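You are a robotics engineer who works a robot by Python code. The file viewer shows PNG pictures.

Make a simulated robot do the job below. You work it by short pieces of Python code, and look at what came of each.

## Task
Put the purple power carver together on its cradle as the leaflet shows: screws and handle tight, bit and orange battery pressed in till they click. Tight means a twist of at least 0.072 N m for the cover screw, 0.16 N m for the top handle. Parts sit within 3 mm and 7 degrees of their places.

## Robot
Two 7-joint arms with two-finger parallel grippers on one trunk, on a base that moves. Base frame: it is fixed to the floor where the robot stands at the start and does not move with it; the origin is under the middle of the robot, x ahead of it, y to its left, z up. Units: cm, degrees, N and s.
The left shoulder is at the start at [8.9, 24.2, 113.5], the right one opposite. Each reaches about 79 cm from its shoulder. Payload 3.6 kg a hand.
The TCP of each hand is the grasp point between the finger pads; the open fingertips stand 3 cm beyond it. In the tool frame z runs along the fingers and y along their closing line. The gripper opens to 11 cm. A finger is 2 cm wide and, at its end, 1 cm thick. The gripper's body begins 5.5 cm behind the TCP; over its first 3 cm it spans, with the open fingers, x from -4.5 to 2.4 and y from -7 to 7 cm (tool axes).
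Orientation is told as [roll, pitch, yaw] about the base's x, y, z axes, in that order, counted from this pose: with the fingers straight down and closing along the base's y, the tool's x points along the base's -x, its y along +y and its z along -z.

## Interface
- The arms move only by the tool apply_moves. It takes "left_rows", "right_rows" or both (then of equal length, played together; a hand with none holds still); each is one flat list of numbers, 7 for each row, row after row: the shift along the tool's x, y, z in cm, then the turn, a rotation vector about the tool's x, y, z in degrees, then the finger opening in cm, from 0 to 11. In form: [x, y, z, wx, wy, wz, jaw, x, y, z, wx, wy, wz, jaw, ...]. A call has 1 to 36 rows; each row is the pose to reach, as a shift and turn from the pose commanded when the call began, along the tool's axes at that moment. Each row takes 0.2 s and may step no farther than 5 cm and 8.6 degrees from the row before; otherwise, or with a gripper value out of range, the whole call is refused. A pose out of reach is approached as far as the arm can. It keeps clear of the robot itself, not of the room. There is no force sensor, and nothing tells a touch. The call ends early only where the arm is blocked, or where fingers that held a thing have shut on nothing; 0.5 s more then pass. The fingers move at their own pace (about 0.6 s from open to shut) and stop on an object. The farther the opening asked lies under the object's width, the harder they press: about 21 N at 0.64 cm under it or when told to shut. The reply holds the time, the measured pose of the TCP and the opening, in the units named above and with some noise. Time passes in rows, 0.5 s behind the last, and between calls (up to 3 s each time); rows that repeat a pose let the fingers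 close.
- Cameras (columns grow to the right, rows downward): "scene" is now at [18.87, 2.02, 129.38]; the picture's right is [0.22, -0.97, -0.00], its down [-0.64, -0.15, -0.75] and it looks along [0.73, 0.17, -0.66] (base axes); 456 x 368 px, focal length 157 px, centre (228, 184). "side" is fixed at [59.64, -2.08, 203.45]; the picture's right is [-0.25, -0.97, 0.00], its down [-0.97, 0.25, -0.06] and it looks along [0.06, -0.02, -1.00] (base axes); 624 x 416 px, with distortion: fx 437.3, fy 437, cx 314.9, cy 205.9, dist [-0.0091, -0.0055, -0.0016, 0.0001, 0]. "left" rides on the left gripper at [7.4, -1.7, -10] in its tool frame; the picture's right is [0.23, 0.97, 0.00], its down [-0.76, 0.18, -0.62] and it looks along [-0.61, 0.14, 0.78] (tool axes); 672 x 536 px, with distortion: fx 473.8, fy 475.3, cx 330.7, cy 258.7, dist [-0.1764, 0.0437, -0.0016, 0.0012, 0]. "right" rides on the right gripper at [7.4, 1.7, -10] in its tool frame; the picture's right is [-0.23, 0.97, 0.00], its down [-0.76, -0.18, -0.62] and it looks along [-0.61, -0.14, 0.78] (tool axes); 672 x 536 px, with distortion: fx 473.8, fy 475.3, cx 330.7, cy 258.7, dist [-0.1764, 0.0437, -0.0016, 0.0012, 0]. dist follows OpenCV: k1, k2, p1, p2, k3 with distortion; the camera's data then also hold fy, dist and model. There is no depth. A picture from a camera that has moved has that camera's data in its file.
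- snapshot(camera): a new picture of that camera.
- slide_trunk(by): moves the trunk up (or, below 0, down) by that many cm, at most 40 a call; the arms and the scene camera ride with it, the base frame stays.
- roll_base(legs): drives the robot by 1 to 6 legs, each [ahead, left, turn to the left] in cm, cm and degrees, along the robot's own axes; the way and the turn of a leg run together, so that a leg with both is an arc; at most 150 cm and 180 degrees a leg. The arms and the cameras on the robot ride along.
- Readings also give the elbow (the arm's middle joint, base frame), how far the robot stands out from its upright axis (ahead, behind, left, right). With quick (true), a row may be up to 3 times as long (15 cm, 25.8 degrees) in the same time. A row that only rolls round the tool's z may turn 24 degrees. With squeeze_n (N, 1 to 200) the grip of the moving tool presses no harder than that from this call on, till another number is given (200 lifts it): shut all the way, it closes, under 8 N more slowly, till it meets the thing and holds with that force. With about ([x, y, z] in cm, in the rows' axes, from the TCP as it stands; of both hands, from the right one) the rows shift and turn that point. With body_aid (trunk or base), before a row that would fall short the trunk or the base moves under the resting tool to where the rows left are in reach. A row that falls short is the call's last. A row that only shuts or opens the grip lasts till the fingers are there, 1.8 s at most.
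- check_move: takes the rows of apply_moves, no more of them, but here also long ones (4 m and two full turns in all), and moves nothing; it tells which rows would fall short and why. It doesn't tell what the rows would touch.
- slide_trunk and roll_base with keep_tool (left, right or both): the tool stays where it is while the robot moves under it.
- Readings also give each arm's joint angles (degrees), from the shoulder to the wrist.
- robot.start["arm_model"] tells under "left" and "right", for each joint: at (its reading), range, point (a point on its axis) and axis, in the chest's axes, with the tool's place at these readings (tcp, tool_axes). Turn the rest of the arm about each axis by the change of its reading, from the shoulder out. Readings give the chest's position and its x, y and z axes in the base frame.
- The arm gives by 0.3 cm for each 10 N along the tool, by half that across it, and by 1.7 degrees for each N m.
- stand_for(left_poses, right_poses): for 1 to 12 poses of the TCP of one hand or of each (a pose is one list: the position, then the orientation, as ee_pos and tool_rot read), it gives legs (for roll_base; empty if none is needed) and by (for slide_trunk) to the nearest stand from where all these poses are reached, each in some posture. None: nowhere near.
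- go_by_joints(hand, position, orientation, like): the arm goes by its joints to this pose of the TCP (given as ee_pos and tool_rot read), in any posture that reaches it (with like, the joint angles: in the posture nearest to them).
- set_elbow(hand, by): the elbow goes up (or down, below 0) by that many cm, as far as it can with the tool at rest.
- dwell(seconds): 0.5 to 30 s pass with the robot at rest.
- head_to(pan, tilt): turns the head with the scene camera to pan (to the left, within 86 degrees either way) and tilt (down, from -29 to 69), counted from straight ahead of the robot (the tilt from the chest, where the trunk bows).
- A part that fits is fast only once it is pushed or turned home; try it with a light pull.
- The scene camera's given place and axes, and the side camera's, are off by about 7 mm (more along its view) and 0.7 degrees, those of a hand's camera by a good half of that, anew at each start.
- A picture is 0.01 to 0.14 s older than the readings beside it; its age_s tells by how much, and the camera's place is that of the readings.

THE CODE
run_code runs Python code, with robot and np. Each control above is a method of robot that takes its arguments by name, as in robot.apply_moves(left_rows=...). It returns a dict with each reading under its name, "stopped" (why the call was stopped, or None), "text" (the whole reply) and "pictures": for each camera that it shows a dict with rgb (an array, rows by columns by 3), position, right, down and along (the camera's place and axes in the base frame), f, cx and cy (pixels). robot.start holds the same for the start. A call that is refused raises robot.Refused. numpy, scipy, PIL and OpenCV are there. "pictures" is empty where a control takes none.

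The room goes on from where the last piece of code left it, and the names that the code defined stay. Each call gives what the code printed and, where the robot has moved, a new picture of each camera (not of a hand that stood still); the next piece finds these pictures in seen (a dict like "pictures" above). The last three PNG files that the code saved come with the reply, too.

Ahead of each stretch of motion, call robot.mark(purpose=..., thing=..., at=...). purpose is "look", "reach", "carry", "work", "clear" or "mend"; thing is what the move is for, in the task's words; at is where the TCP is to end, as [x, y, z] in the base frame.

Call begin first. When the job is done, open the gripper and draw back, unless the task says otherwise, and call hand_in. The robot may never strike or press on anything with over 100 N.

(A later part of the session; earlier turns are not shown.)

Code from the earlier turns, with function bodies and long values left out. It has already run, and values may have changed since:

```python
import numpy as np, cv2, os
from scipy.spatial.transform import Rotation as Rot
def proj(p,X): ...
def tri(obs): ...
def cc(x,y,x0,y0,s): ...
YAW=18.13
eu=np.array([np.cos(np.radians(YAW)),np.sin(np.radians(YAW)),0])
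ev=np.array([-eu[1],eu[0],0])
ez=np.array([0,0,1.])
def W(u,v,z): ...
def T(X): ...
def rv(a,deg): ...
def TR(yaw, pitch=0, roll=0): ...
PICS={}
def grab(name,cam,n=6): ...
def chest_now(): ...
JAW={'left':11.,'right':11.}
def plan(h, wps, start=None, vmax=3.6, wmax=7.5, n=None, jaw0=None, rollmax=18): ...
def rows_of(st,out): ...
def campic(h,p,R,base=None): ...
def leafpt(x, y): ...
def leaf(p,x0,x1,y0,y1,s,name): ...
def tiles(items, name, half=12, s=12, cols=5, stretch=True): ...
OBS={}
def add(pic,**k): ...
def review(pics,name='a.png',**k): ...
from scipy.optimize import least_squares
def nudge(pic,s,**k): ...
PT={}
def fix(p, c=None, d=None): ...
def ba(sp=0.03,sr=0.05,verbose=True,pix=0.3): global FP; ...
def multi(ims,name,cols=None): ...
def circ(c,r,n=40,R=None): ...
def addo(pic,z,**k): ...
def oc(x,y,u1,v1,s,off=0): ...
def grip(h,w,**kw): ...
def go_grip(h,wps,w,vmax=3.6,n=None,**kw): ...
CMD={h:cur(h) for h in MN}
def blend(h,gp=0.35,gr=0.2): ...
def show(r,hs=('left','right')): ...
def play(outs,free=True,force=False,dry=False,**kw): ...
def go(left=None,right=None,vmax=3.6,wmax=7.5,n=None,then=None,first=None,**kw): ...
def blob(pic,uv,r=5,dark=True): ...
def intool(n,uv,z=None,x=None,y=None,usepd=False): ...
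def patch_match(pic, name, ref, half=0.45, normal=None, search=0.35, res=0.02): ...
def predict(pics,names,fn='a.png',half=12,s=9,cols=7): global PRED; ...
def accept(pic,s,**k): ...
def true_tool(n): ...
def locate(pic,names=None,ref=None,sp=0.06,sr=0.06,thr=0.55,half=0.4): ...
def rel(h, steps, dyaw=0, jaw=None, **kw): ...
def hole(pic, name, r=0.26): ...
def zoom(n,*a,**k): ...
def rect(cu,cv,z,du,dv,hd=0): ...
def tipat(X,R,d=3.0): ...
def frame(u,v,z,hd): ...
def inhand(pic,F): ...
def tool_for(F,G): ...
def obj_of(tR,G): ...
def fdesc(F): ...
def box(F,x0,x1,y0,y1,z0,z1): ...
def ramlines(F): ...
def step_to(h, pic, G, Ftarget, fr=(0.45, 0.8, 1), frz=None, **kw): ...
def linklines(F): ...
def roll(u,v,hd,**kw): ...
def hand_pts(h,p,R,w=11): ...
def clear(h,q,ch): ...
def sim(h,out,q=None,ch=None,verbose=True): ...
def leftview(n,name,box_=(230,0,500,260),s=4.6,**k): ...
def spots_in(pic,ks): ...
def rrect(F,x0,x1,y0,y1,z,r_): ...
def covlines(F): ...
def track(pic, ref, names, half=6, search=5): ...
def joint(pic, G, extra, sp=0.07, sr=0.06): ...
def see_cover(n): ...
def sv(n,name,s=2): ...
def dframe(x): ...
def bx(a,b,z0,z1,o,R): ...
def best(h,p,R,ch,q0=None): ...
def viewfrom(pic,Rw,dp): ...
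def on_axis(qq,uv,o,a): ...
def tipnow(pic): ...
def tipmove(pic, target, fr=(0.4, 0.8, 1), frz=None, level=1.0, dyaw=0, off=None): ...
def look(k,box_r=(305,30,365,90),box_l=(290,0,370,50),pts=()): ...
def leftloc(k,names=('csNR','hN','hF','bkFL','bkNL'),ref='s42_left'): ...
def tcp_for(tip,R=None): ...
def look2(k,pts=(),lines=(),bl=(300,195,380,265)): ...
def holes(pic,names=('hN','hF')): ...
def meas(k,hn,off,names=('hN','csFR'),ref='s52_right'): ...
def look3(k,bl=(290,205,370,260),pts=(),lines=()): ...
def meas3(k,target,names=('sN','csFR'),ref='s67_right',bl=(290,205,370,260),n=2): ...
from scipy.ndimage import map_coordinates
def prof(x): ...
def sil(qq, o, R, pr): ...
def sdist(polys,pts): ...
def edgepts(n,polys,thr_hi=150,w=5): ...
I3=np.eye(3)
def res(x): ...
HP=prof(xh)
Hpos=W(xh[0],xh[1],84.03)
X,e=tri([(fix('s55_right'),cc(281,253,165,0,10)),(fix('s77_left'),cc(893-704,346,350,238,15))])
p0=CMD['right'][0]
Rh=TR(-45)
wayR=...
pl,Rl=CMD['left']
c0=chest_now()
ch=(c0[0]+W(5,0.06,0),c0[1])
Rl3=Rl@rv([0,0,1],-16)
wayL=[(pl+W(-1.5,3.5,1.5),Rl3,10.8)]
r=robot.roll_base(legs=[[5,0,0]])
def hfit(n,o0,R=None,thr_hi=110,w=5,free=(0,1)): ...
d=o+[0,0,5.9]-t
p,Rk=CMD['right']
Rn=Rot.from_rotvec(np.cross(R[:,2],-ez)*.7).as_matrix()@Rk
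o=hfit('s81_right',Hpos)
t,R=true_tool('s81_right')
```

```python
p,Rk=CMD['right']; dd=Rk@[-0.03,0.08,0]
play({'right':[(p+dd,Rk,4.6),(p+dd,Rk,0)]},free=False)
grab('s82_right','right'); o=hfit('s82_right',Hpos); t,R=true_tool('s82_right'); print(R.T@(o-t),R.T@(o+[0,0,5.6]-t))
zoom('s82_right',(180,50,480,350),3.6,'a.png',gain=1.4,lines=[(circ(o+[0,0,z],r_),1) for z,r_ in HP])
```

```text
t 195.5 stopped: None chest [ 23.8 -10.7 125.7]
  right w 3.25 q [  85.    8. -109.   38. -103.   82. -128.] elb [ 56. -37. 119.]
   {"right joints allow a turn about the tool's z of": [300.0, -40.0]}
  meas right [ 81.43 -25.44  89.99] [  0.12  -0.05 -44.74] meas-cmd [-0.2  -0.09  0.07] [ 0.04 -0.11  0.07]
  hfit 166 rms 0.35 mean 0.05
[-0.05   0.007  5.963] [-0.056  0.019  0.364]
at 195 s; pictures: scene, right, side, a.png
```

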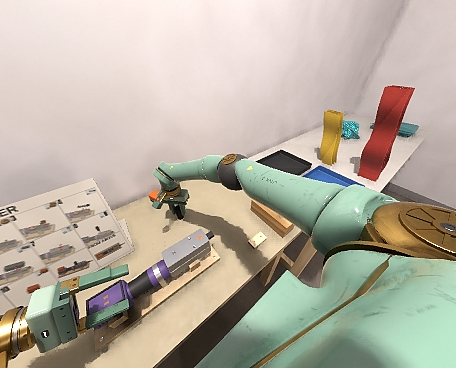

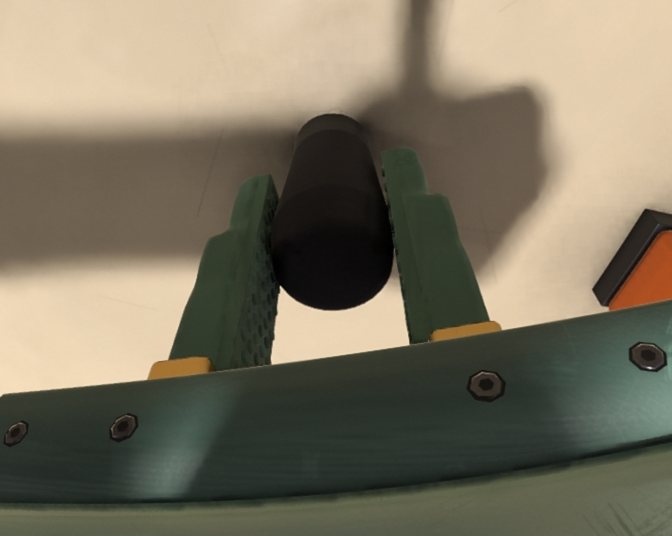

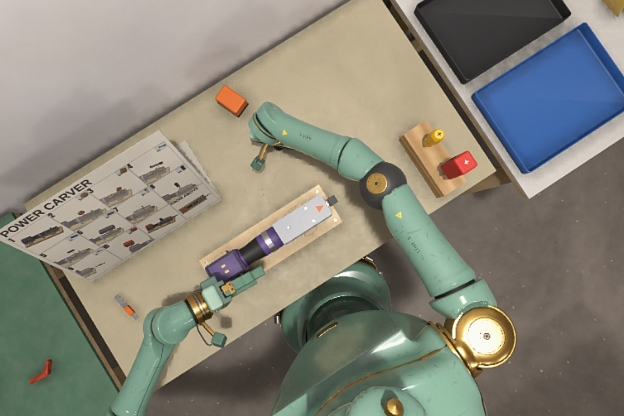

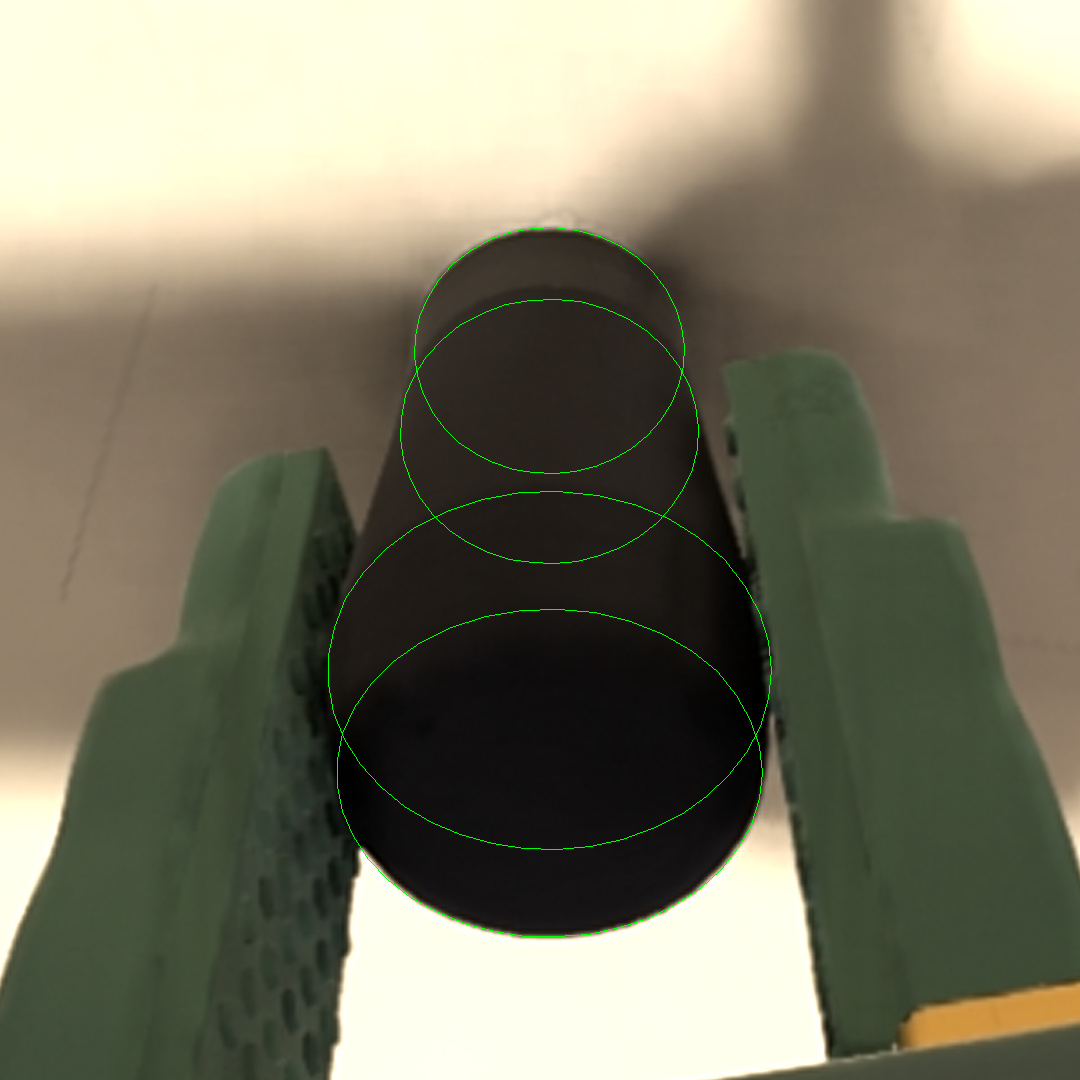

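```python
HB=np.array([-0.05,0.01,5.94]); p,Rk=CMD['right']
ph=PT['stud']+[0,0,0.7]-TR(45)@HB
robot.mark(purpose='carry',thing='top handle',at=list(ph-[0,0,1.5]))
way=[(p+W(-.2,.1,3),TR(-43),0),(W(77.5,-23.5,100.5),TR(-27),0),(W(69,-19.7,104.2),TR(8),0),(ph+W(1.6,-.7,1.0),TR(39),0),(ph,TR(45),0)]
out=plan('right',way,start=CMD['right'],vmax=2.3,wmax=8)[1]; sim('right',out)
play({'right':out},free=False)
grab('s83_right','right'); grab('s83_left','left')
t,R=true_tool('s83_right'); o=t+R@HB
ln=[(circ(o-R[:,2]*z,r_),1) for z,r_ in HP]
zoom('s83_right',(100,0,600,350),2.6,'a.png',gain=1.3,lines=ln,pts=[PT[k] for k in('sp1','sp2','sp3','sp4','sp5','sp6','sFd','sNd')])
zoom('s83_left',(220,60,430,240),6,'b.png',gain=1.2,lines=ln,pts=[PT[k] for k in('stud','sFd','sNd','csNR')])
```

```text
sim right [ 108.   20. -111.  109. -108.   83. -164.] err 0.01 elbow [ 56. -43. 131.] min elbow z 119 clear {'red': 16.6, 'yellow': 18.9}
t 199.1 stopped: None chest [ 23.8 -10.7 125.7]
  right w 3.25 q [ 108.   20. -112.  110. -108.   83. -163.] elb [ 56. -43. 131.]
   {"right joints allow a turn about the tool's z of": [360.0, -10.0]}
  meas right [ 60.42 -16.18 102.71] [-0.07 -0.09 45.11] meas-cmd [-0.28 -0.12 -0.01] [ 0.01 -0.11  0.11]
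at 199 s; pictures: scene, right, side, a.png, b.png
```

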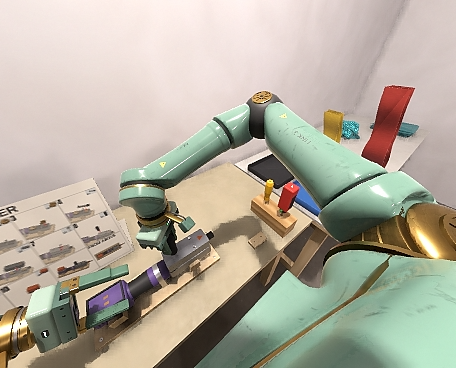

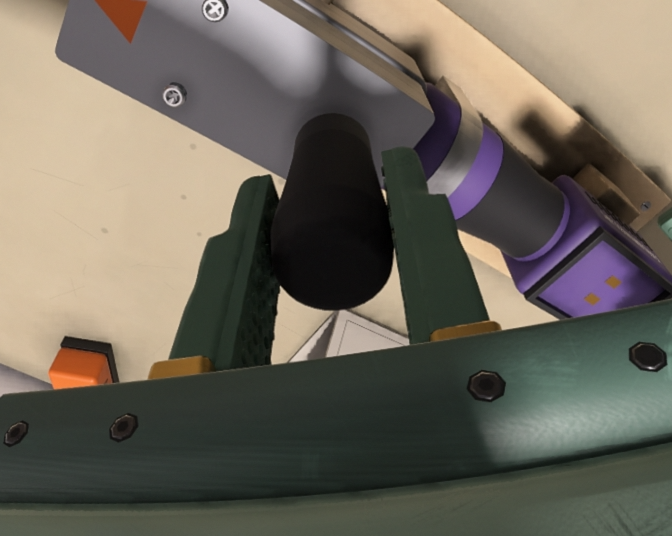

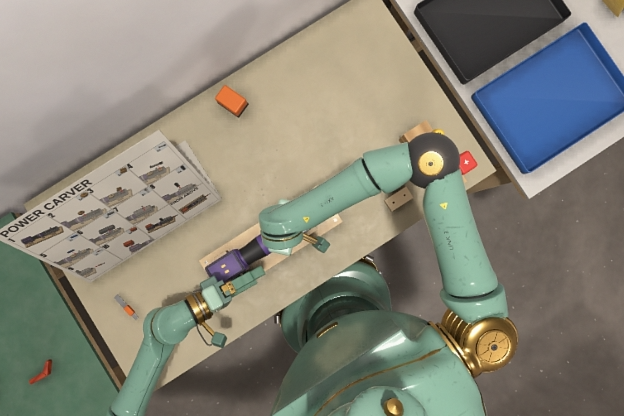

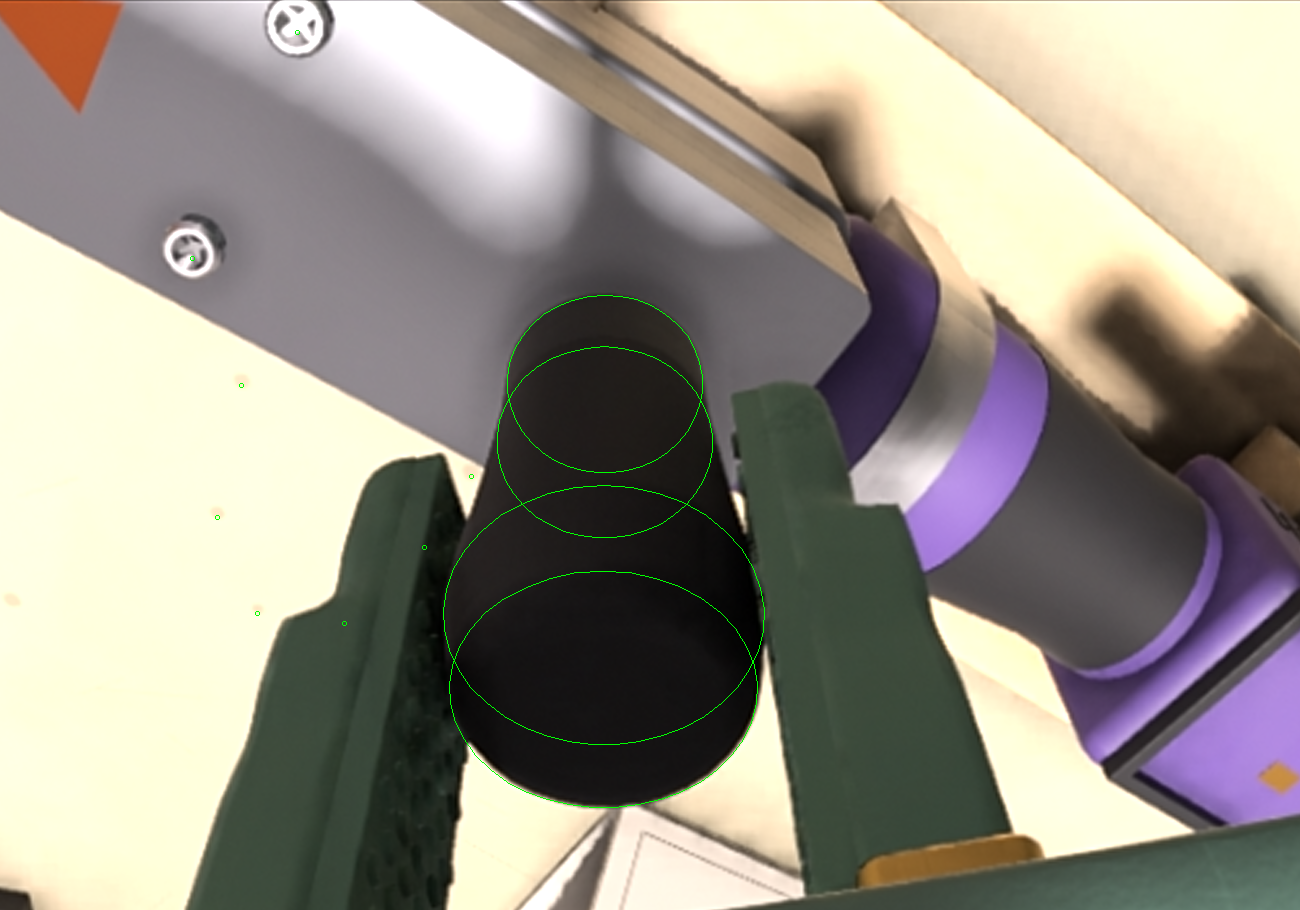

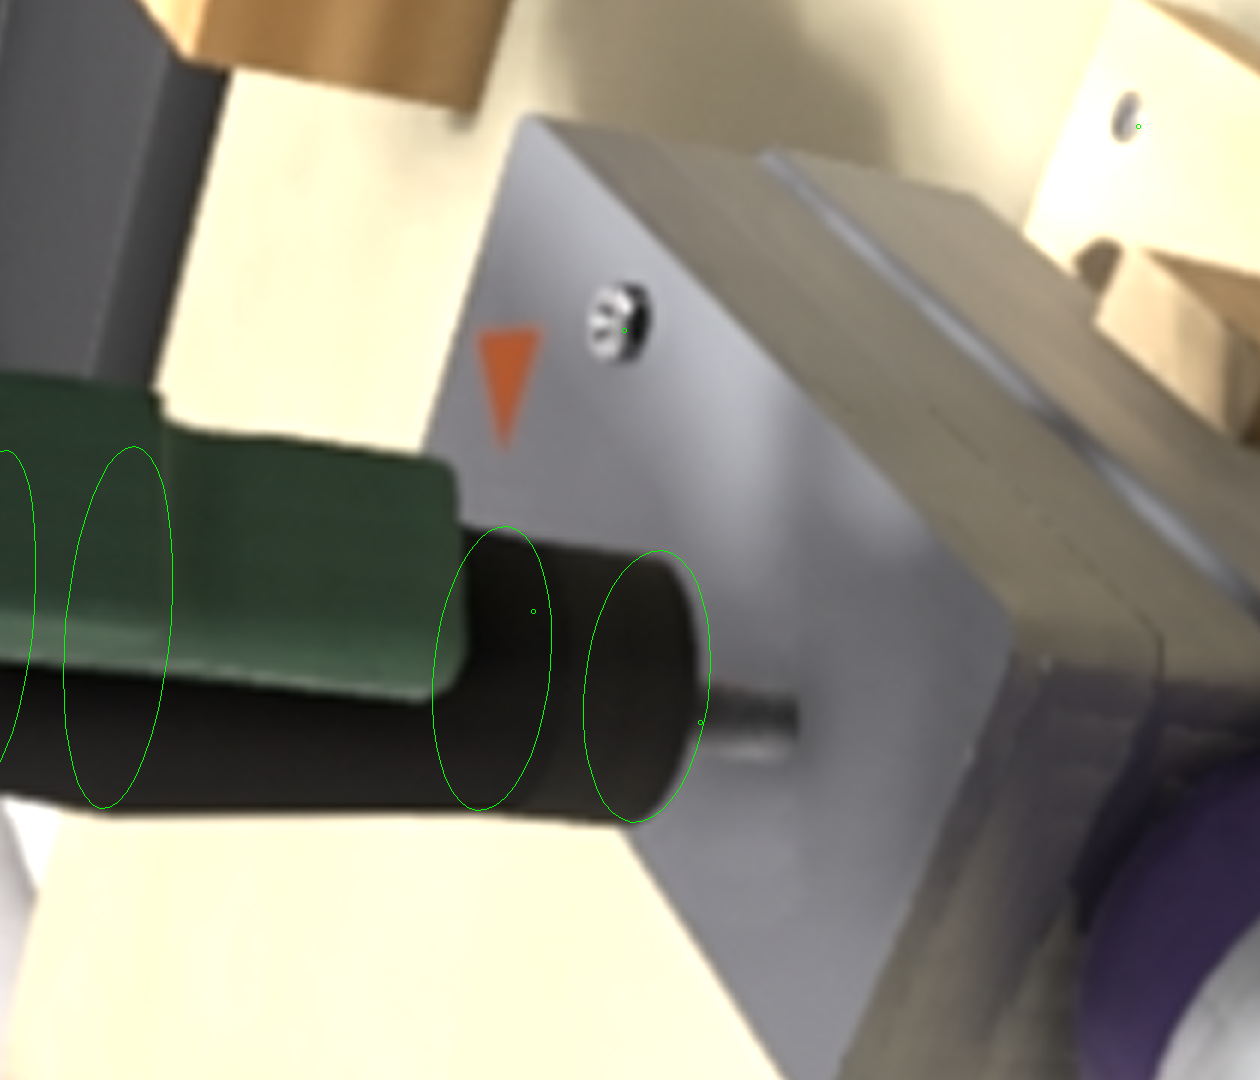

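```python
add('s83_right',sFd=cc(190,251,100,0,2.6),sNd=cc(297,26,100,0,2.6),triF=cc(80,115,100,0,2.6))
for k,uv in dict(sp6=cc(241,381,100,0,2.6),sp3=cc(217,513,100,0,2.6),sp1=cc(257,609,100,0,2.6)).items(): OBS[('s83_right',k)]=blob('s83_right',uv,r=4)
t,R=locate('s83_right'); o=t+R@HB; print('right says',T(o-PT['stud']))
add('s83_left',csNR=cc(1128,116,220,60,6),sNd=cc(608,321,220,60,6),triF=cc(503,459,220,60,6),stFL=cc(188,61,220,60,6),stFLb=cc(476,110,220,60,6))
locate('s83_left')
HPfull=HP; HP=HPfull[:2]; o2=hfit('s83_left',o,free=(0,2),w=3); HP=HPfull; print('left says',T(o2-PT['stud']))
ln=[(circ(o-R[:,2]*z,r_),1) for z,r_ in HP]+[(circ(PT['stud']-[0,0,z],.4),2) for z in(0,1.24)]
zoom('s83_left',(280,125,380,215),11,'b.png',gain=1.2,lines=ln)
```

```text
located s83_right [ 60.451 -16.13  102.802] [-0.11 -0.15 45.1 ] res {'sFd': 0.8, 'sNd': 0.2, 'triF': 1.4, 'sp6': 0.2, 'sp3': 0.2, 'sp1': 0.1}
right says [-0.227 -0.07   0.782]
  located s83_left [ 55.214  -2.221 103.729] [-68.14   5.99  -2.24] res {'csNR': 0.5, 'sNd': 0.2, 'triF': 0.9, 'stFL': 0.3, 'stFLb': 0.5}
  hfit 126 rms 0.9 mean -0.35
left says [-0.162 -0.07   0.627]
at 199 s; pictures: b.png
```

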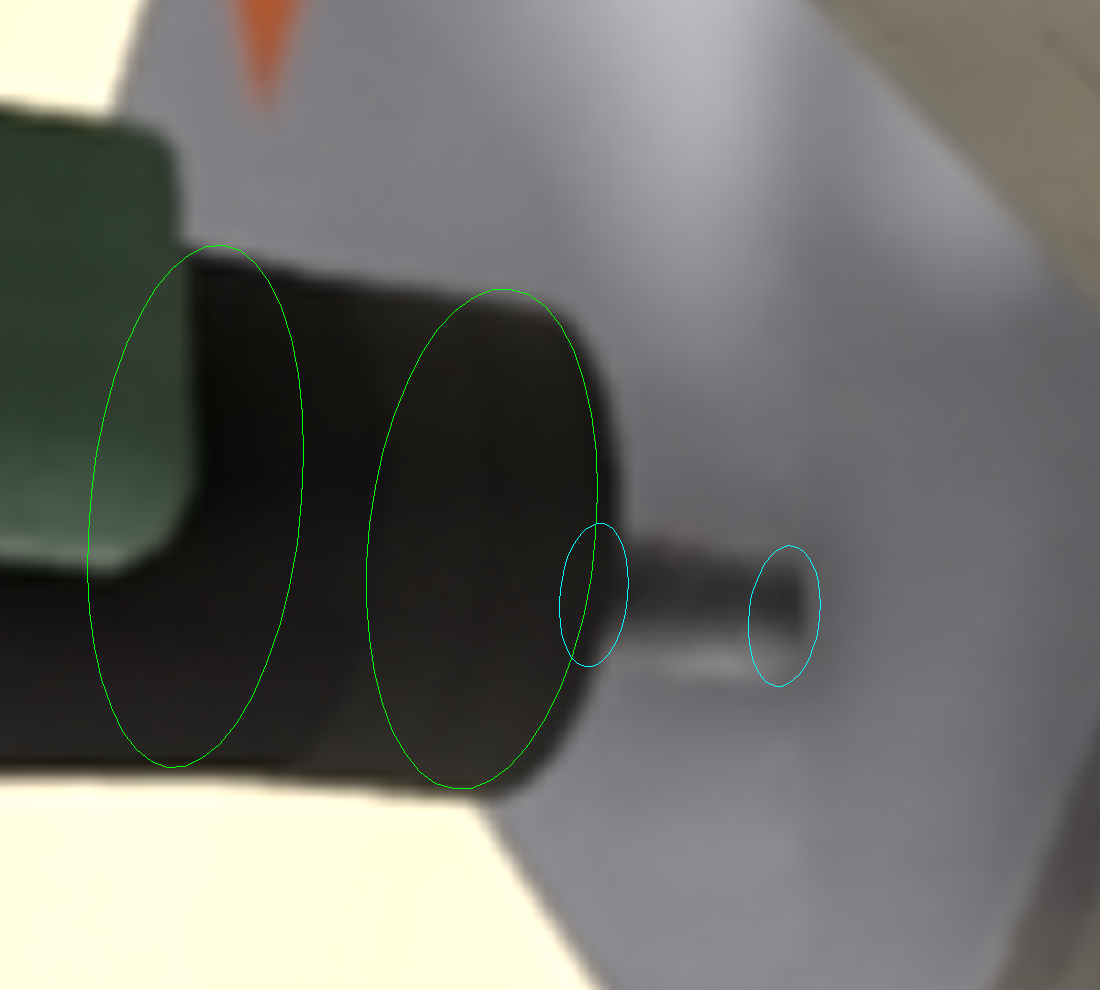

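```python
for n in('s83_right','s83_left'): OBS.pop((n,'triF'),None)
t,R=locate('s83_right'); locate('s83_left'); o=t+R@HB
def joinLR(k,o):
    global HP
    HP=HPfull[:2]; o2=hfit('s%d_left'%k,o,free=(0,2),w=3); o2=hfit('s%d_left'%k,o2,free=(0,2),w=2); HP=HPfull
    Lq,Rq=fix('s%d_left'%k),fix('s%d_right'%k); X,e=tri([(Lq,proj(Lq,o2)),(Rq,proj(Rq,o))]); print('  right',T(o-PT['stud']).round(3),'joined',T(X-PT['stud']).round(3),e); return X
X=joinLR(83,o); print(R.T@(X-t))
```

```text
located s83_right [ 60.466 -16.123 102.775] [-0.12 -0.14 45.11] res {'sFd': 0.6, 'sNd': 0.3, 'sp6': 0.2, 'sp3': 0.2, 'sp1': 0.1}
  located s83_left [ 55.227  -2.193 103.747] [-68.14   6.    -2.25] res {'csNR': 0.3, 'sNd': 0.2, 'stFL': 0.4, 'stFLb': 0.4}
  hfit 126 rms 0.8 mean -0.32
  hfit 132 rms 0.56 mean -0.17
  right [-0.212 -0.064  0.754] joined [-0.161 -0.034  0.64 ] [array([ 0., -0.]), array([-0. ,  0.1])]
[-0.107 -0.004  6.054]
at 199 s; pictures: none, as the robot has not moved
```

```python
HB=np.array([-0.10,0,6.03])
tipmove('s83_right',PT['stud']+W(-.04,0,0.15),fr=(.7,1,1),frz=(.4,.8,1),level=0,off=HB)
def meas4(k,names=('sFd','sp6','sp3'),n=4):
    grab('s%d_right'%k,'right',n); grab('s%d_left'%k,'left',n)
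    t,R=locate('s%d_right'%k,list(names),'s83_right'); leftloc(k,('csNR','sNd','stFL','stFLb'),'s83_left'); o=t+R@HB; X=joinLR(k,o)
    ln=[(circ(X-R[:,2]*z,r_),1) for z,r_ in HP]+[(circ(PT['stud']-[0,0,z],.4),2) for z in(0,1.24)]
    zoom('s%d_left'%k,(290,130,390,220),10,'b.png',gain=1.2,lines=ln)
    zoom('s%d_right'%k,(230,90,440,330),3.5,'a.png',gain=1.4,lines=[(circ(o-R[:,2]*z,r_),1) for z,r_ in HP]); return X
X=meas4(84)
```

```text
tip step [ 0.129  0.036 -0.515] level [-0.  0.  0.]
t 199.9 stopped: None chest [ 23.8 -10.7 125.7]
  right w 3.25 q [ 108.   20. -112.  109. -108.   82. -163.] elb [ 56. -43. 131.]
   {"right joints allow a turn about the tool's z of": [360.0, -10.0]}
  meas right [ 60.79 -16.11 102.2 ] [ 0.01 -0.11 44.94] meas-cmd [-0.03 -0.08 -0.  ] [ 0.09 -0.07 -0.06]
  located s84_right [ 60.729 -16.042 102.206] [-0.02 -0.15 44.93] res {'sFd': 0.3, 'sp6': 0.3, 'sp3': 0.3}
  located s84_left [ 55.214  -2.186 103.745] [-68.14   6.    -2.24] res {'csNR': 0.4, 'sNd': 0.2, 'stFL': 0.5, 'stFLb': 0.5}
  hfit 111 rms 0.7 mean -0.27
  hfit 106 rms 0.61 mean -0.24
  right [0.087 0.053 0.096] joined [0.054 0.037 0.141] [array([-0.1,  0.2]), array([ 0.1, -0.4])]
at 200 s; pictures: scene, right, side, b.png, a.png
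```

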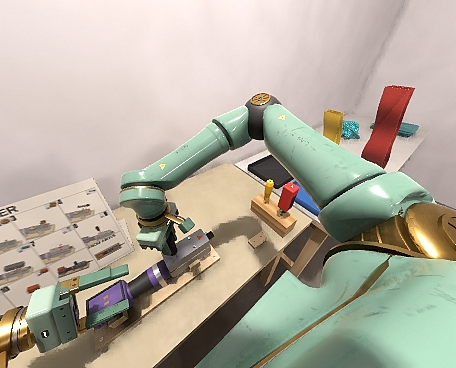

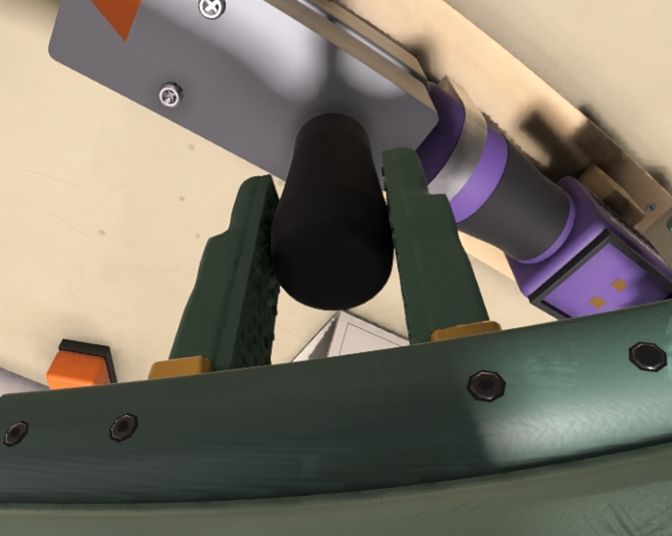

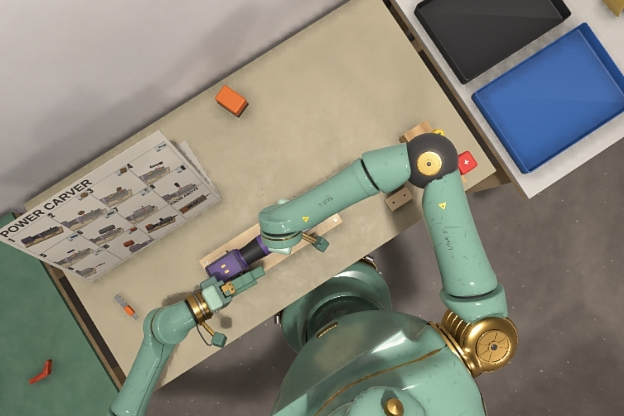

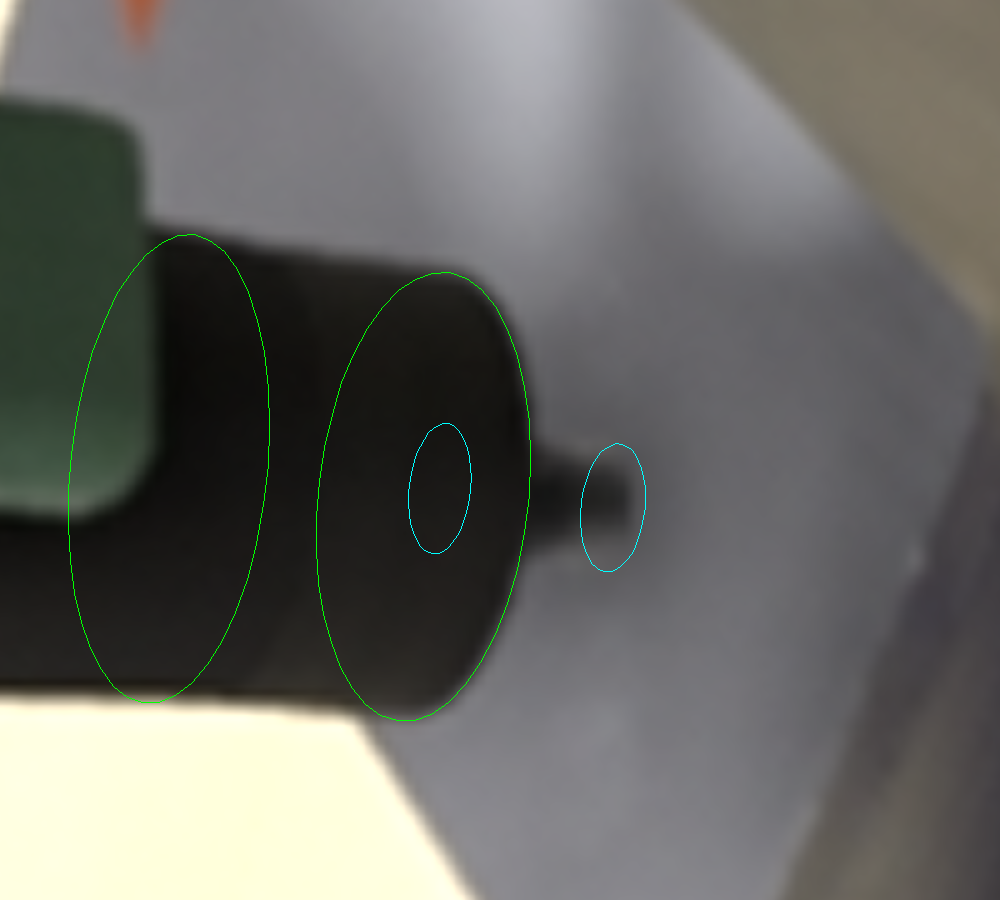

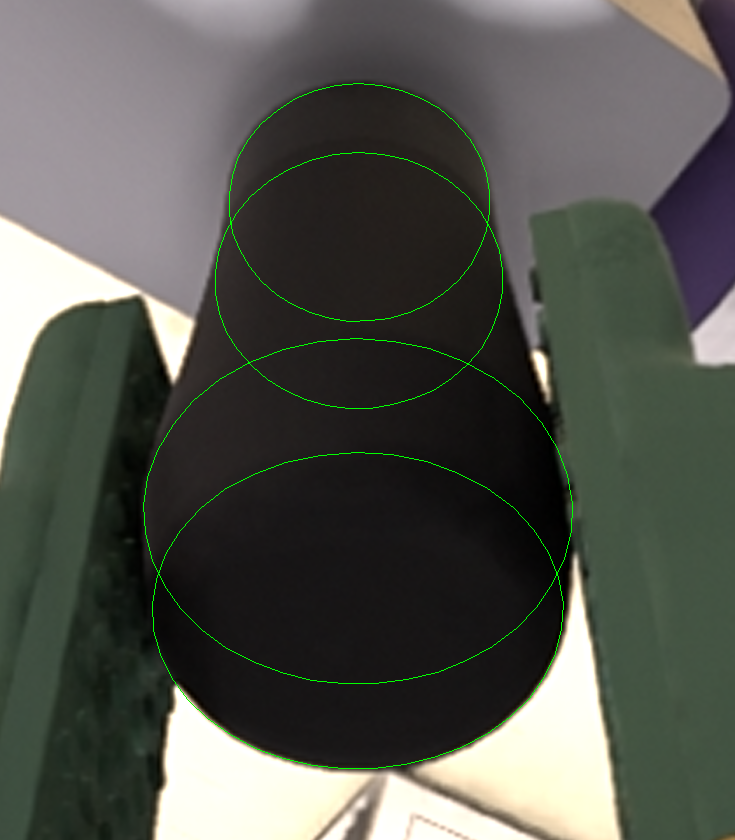

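```python
HB=np.array([-0.08,0,6.01]); Zh=CMD['right'][0][2]-102.206
rel('right',[(-.03,-.03,-.08),(-.03,-.03,-.28),(-.03,-.03,-.48),(-.03,-.03,-.63)])
X=meas4(85); print('press',true_tool('s85_right')[0][2]-(CMD['right'][0][2]-Zh))
```

```text
t 201.3 stopped: None chest [ 23.8 -10.7 125.7]
  right w 3.25 q [ 107.   20. -112.  109. -108.   82. -162.] elb [ 56. -43. 130.]
   {"right joints allow a turn about the tool's z of": [360.0, -10.0]}
  meas right [ 60.66 -16.15 101.64] [-0.06 -0.08 44.98] meas-cmd [-0.14 -0.1   0.07] [ 0.01 -0.1  -0.02]
  located s85_right [ 60.634 -16.035 101.634] [-0.1  -0.11 44.95] res {'sFd': 0.4, 'sp6': 0.4, 'sp3': 0.2}
  located s85_left [ 55.221  -2.184 103.743] [-68.14   6.    -2.24] res {'csNR': 0.4, 'sNd': 0.2, 'stFL': 0.4, 'stFLb': 0.4}
  hfit 81 rms 0.66 mean -0.23
  hfit 81 rms 0.57 mean -0.19
  right [-0.019  0.037 -0.457] joined [-0.016  0.038 -0.465] [array([-0.,  0.]), array([ 0., -0.])]
press 0.05750715149503094
at 201 s; pictures: scene, right, side, b.png, a.png
```

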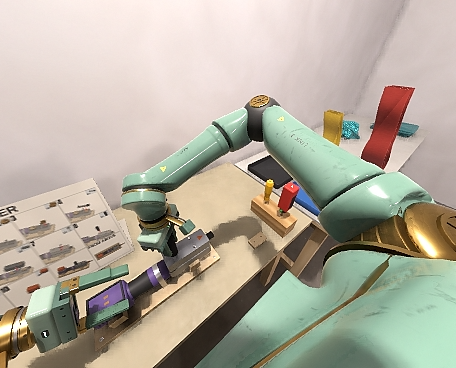

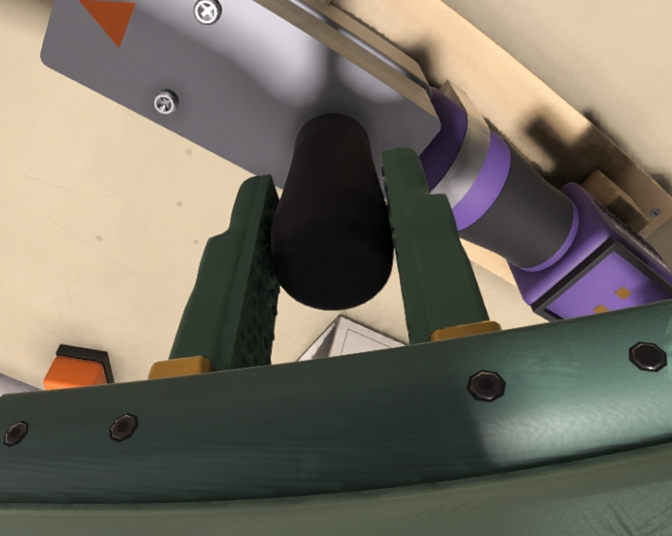

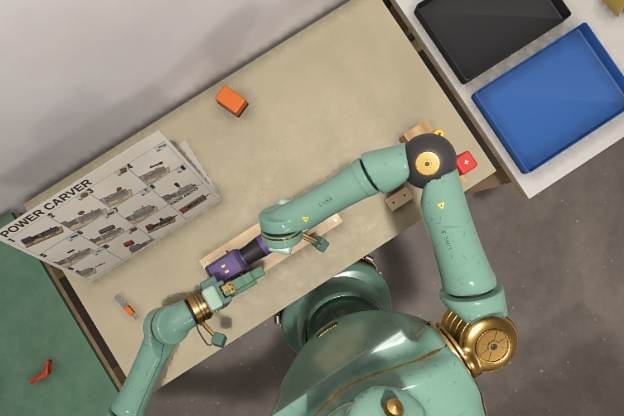

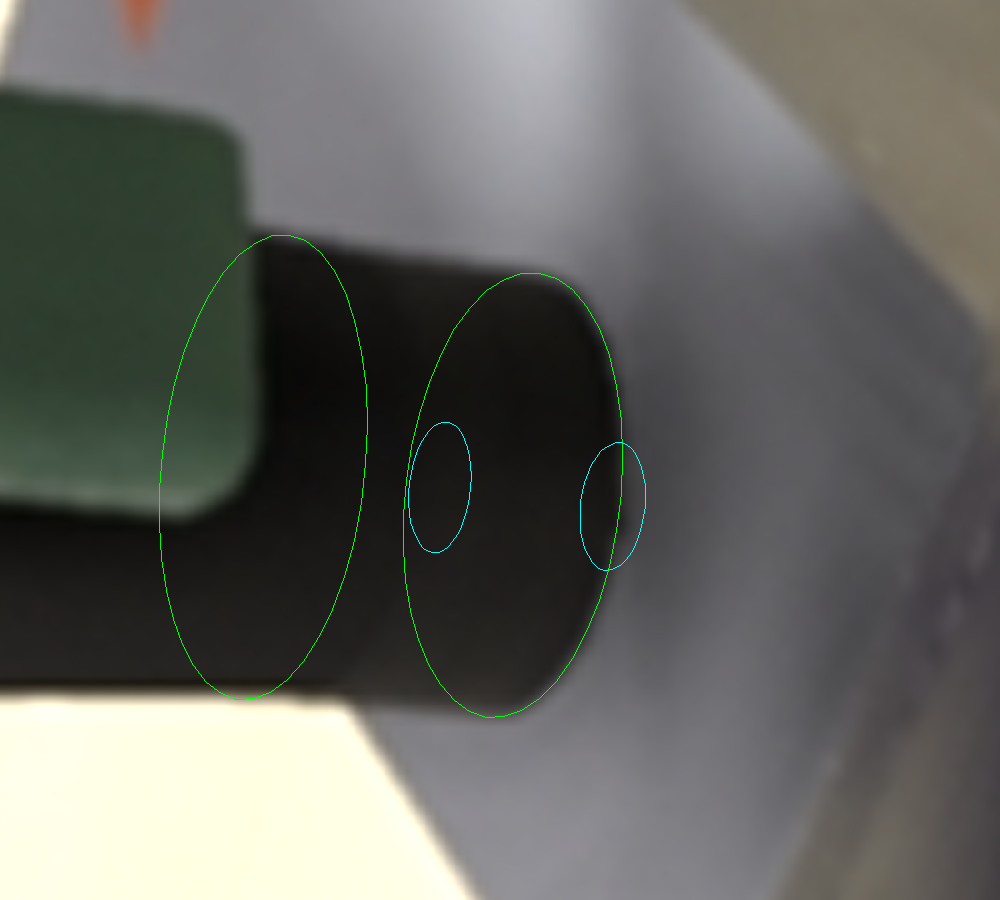

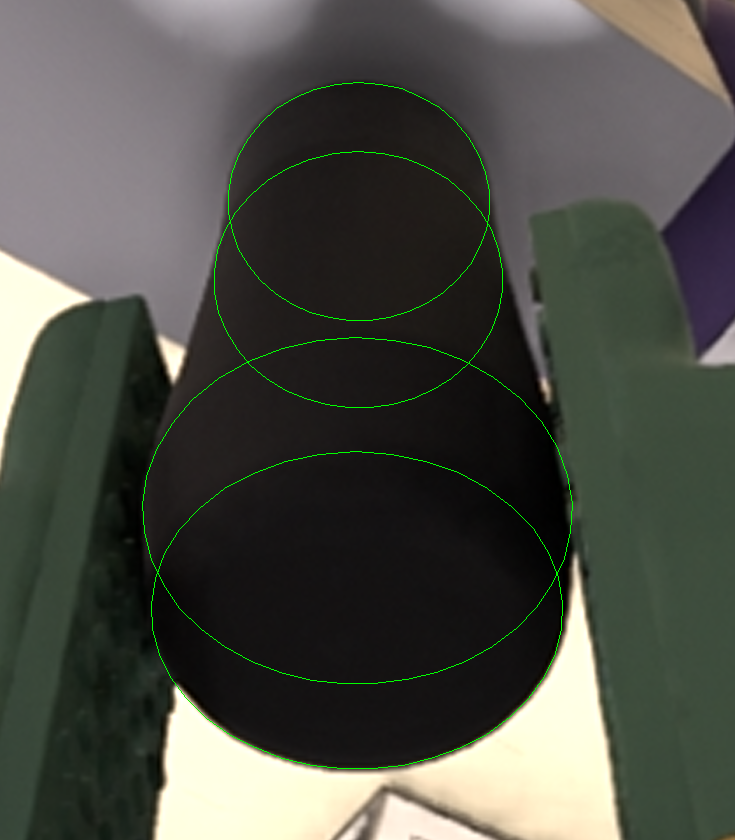

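```python
rel('right',[(0,0,-.18),(0,0,-.36),(0,0,-.5)])
X=meas4(86); print('press',true_tool('s86_right')[0][2]-(CMD['right'][0][2]-Zh),'gap',X[2]-94.84)
```

```text
t 202.1 stopped: None chest [ 23.8 -10.7 125.7]
  right w 3.25 q [ 107.   20. -113.  108. -109.   82. -162.] elb [ 56. -43. 131.]
   {"right joints allow a turn about the tool's z of": [360.0, -10.0]}
  meas right [ 60.68 -16.1  101.27] [-0.07 -0.05 44.9 ] meas-cmd [-0.12 -0.05  0.19] [-0.01 -0.09 -0.1 ]
  located s86_right [ 60.689 -16.072 101.276] [-0.11 -0.07 44.88] res {'sFd': 0.2, 'sp6': 0.1, 'sp3': 0.2}
  located s86_left [ 55.203  -2.204 103.756] [-68.13   5.99  -2.25] res {'csNR': 0.4, 'sNd': 0.2, 'stFL': 0.4, 'stFLb': 0.4}
  hfit 65 rms 0.78 mean -0.35
  hfit 64 rms 0.65 mean -0.28
  right [ 0.034 -0.004 -0.815] joined [ 0.015 -0.013 -0.787] [array([-0.1,  0.1]), array([ 0.1, -0.2])]
press 0.19983794844222302 gap 0.45312225867023415
at 202 s; pictures: scene, right, side, b.png, a.png
```

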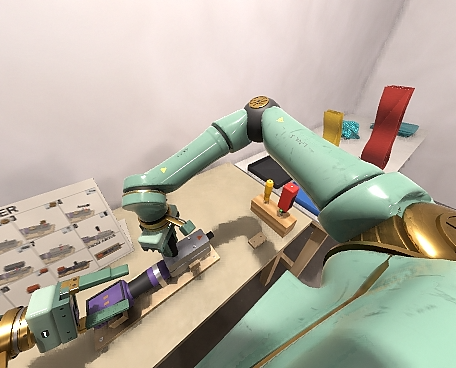

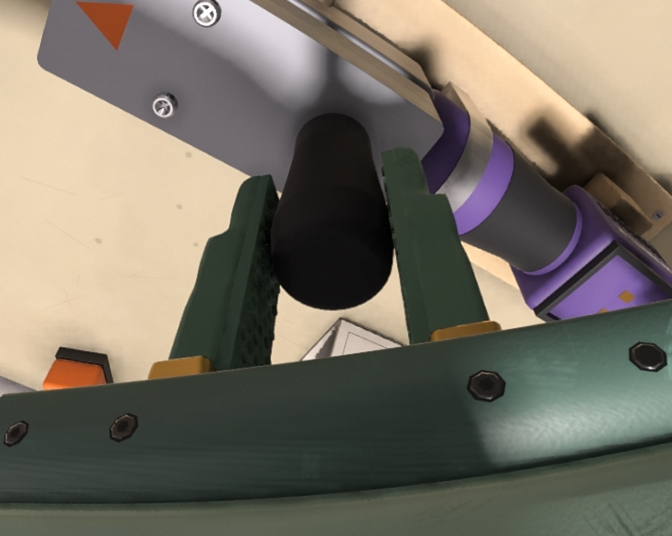

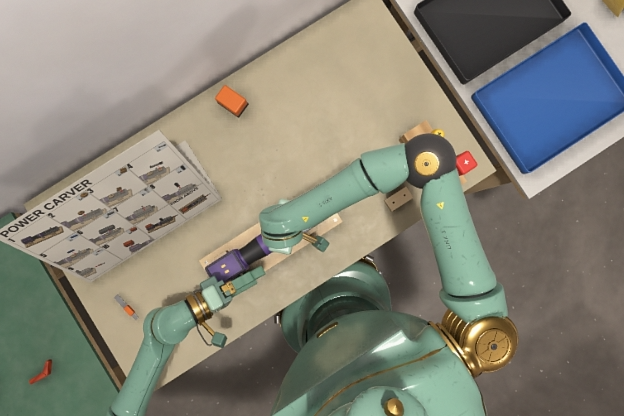

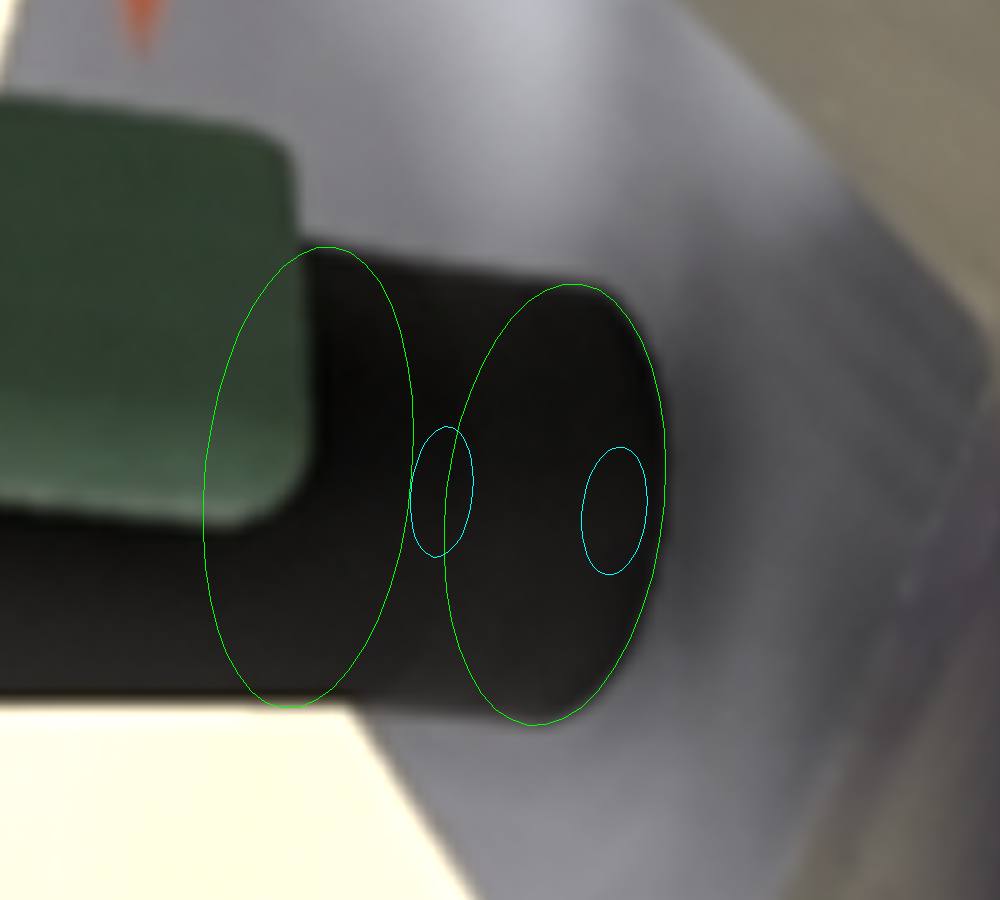

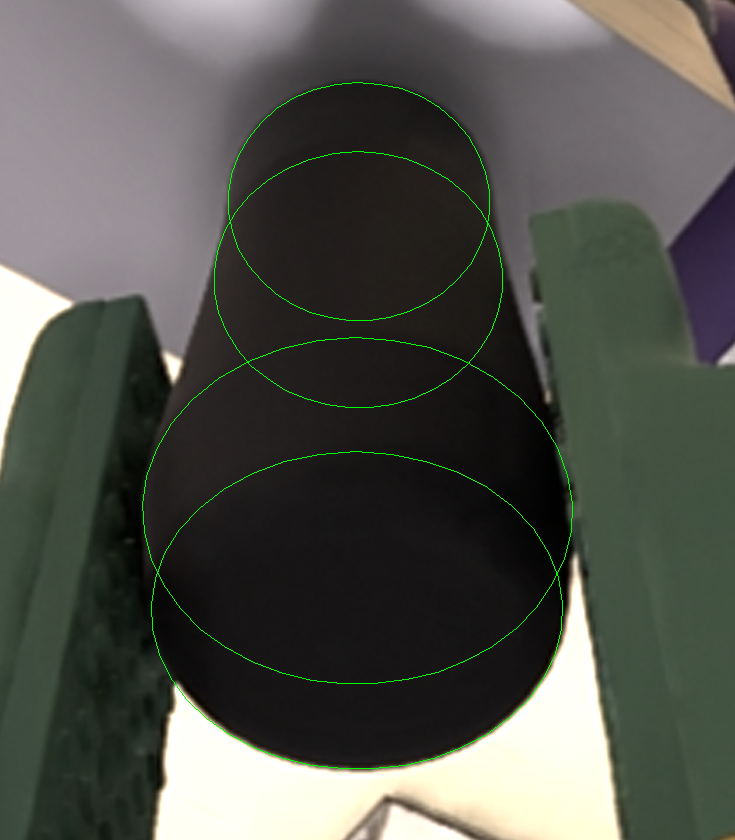

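```python
def ramp(total,mx=23.5,first=(8,16),last=(16,8)):
    sg=np.sign(total); rest=abs(total)-sum(first)-sum(last); n=int(np.ceil(rest/mx)); return sg*np.cumsum(list(first)+[rest/n]*n+list(last))
def twist(angs,dz,jaw,off=(0,0,0),left=None,pre=None,post=None,dry=False,dp=(0,0,0)):
    p,Rk=CMD['right']; off=np.array(off,float); rows=[]; out=[]
    if pre is not None: rows.append([0,0,0,0,0,0,pre]); out.append((p,Rk,pre))
    for a in angs:
        f=a/angs[-1]; Rz=rv([0,0,1],a); sh=off-Rz@off+Rk.T@(np.array([0,0,dz])+np.array(dp))*f
        rows.append([*sh,0,0,a,jaw]); out.append((p+Rk@sh,Rk@Rz,jaw))
    if post is not None: rows.append(rows[-1][:6]+[post]); out.append((*out[-1][:2],post))
    args=dict(right_rows=[float(x) for r_ in rows for x in r_])
    if left is not None:
        left=left+[left[-1]]*(len(out)-len(left)); args['left_rows']=rows_of(CMD['left'],left)
    c=robot.check_move(**args)['text']
    if dry or 'would fall short' in c: print(c); return
    r=robot.apply_moves(**args); show(r,['right'])
    if r['stopped']: print(r['text'])
    CMD['right']=out[-1][:2]; JAW['right']=out[-1][2]; blend('right',*((1,1) if r['stopped'] else (0,0)))
    if left is not None: CMD['left']=left[-1][:2]; blend('left')
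    return r
pl,Rl=CMD['left']; dl=W(-1.5,5,0); lf=[(pl+dl*f,Rl,10.8) for f in(.3,.75,1)]
robot.mark(purpose='work',thing='top handle',at=list(CMD['right'][0]-[0,0,.25]))
try: r=twist(ramp(325),-0.11,0,off=(-.08,0,0),left=lf)
except robot.Refused as e: print('refused',e)
```

```text
t 205.9 stopped: None chest [ 23.8 -10.7 125.7]
  right w 3.25 q [  76.   22.  -78.  108. -149.  124.  140.] elb [ 54. -44. 116.]
   {"left joints allow a turn about the tool's z of": [0.0, -360.0], "right joints allow a turn about the tool's z of": [40.0, -330.0]}
  meas right [ 60.75 -16.11 101.25] [-0.03  0.05 79.85] meas-cmd [-0.09 -0.03  0.29] [-0.06 -0.02 -0.15]
  meas left [ 53.64   2.94 103.77] [-68.23   6.01  -2.29] meas-cmd [-0.1   0.13  0.02] [ 0.03 -0.1   0.04]
at 206 s; pictures: scene, right, left, side
```

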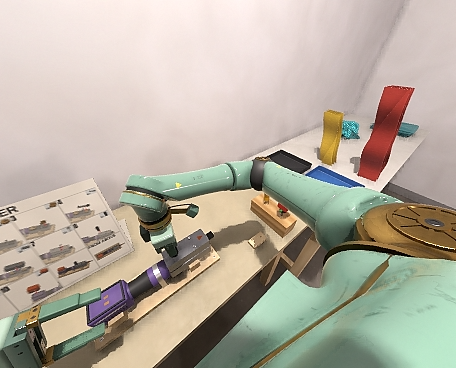

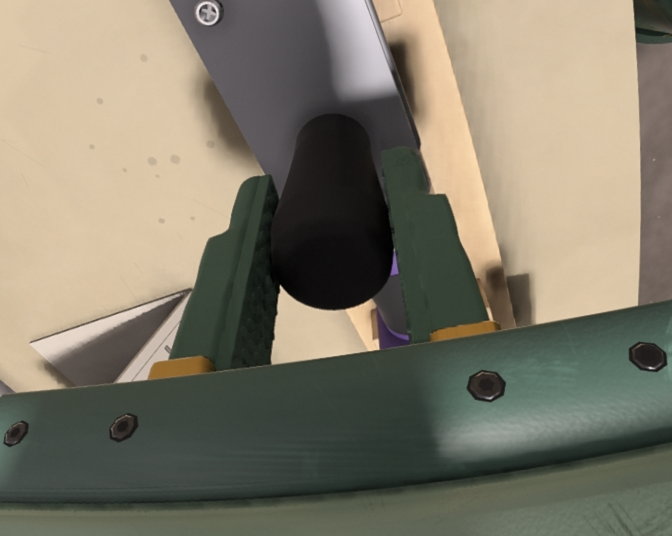

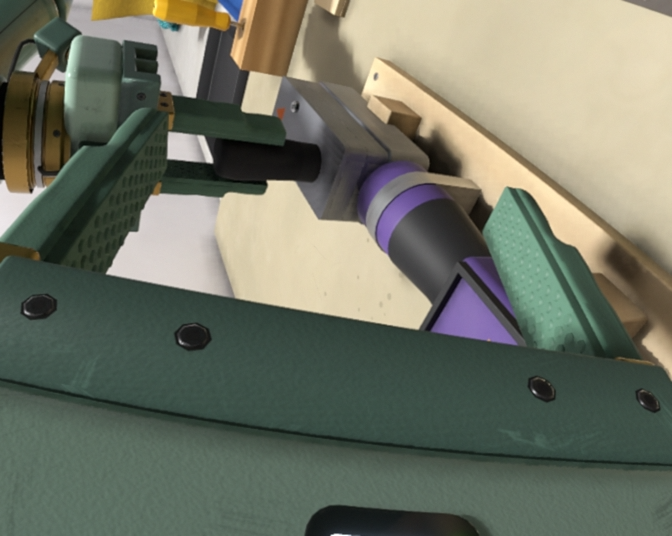

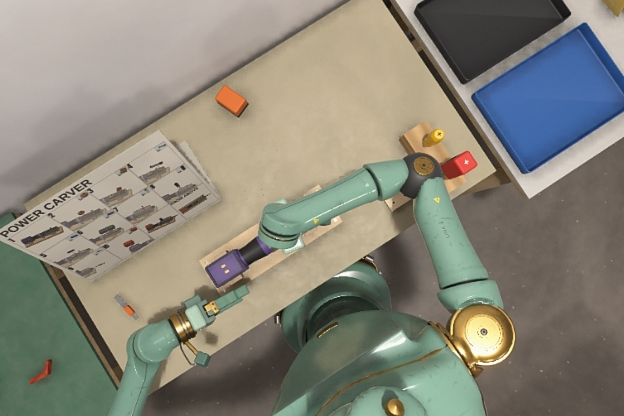

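```python
grab('s87_right','right'); grab('s87_left','left')
q_=fix('s87_right')
for k in('sp6','sp3','sp4','sp5','sp1'): OBS[('s87_right',k)]=blob('s87_right',proj(q_,PT[k]),r=4)
t,R=locate('s87_right',['sFd'],'s83_right'); o=t+R@HB; print('gap',o[2]-94.84,T(o-PT['stud']))
ln=[(circ(o-R[:,2]*z,r_),1) for z,r_ in HP[:1]]
zoom('s87_left',(220,55,400,215),7,'b.png',gain=1.2,lines=ln,pts=[PT[k] for k in('sNd','csNR','stFL','stFLb')])
zoom('s87_right',(170,0,440,330),3.3,'a.png',gain=1.4,lines=[(circ(o-R[:,2]*z,r_),1) for z,r_ in HP],pts=[PT['sFd']])
```

```text
located s87_right [ 60.734 -16.096 101.218] [-0.05  0.11 79.84] res {'sp6': 0.3, 'sp3': 0.3, 'sp4': 0.5, 'sp5': 0.6, 'sp1': 0.1, 'sFd': 0.2}
gap 0.3678519727909162 [ 0.027 -0.015 -0.873]
at 206 s; pictures: b.png, a.png
```

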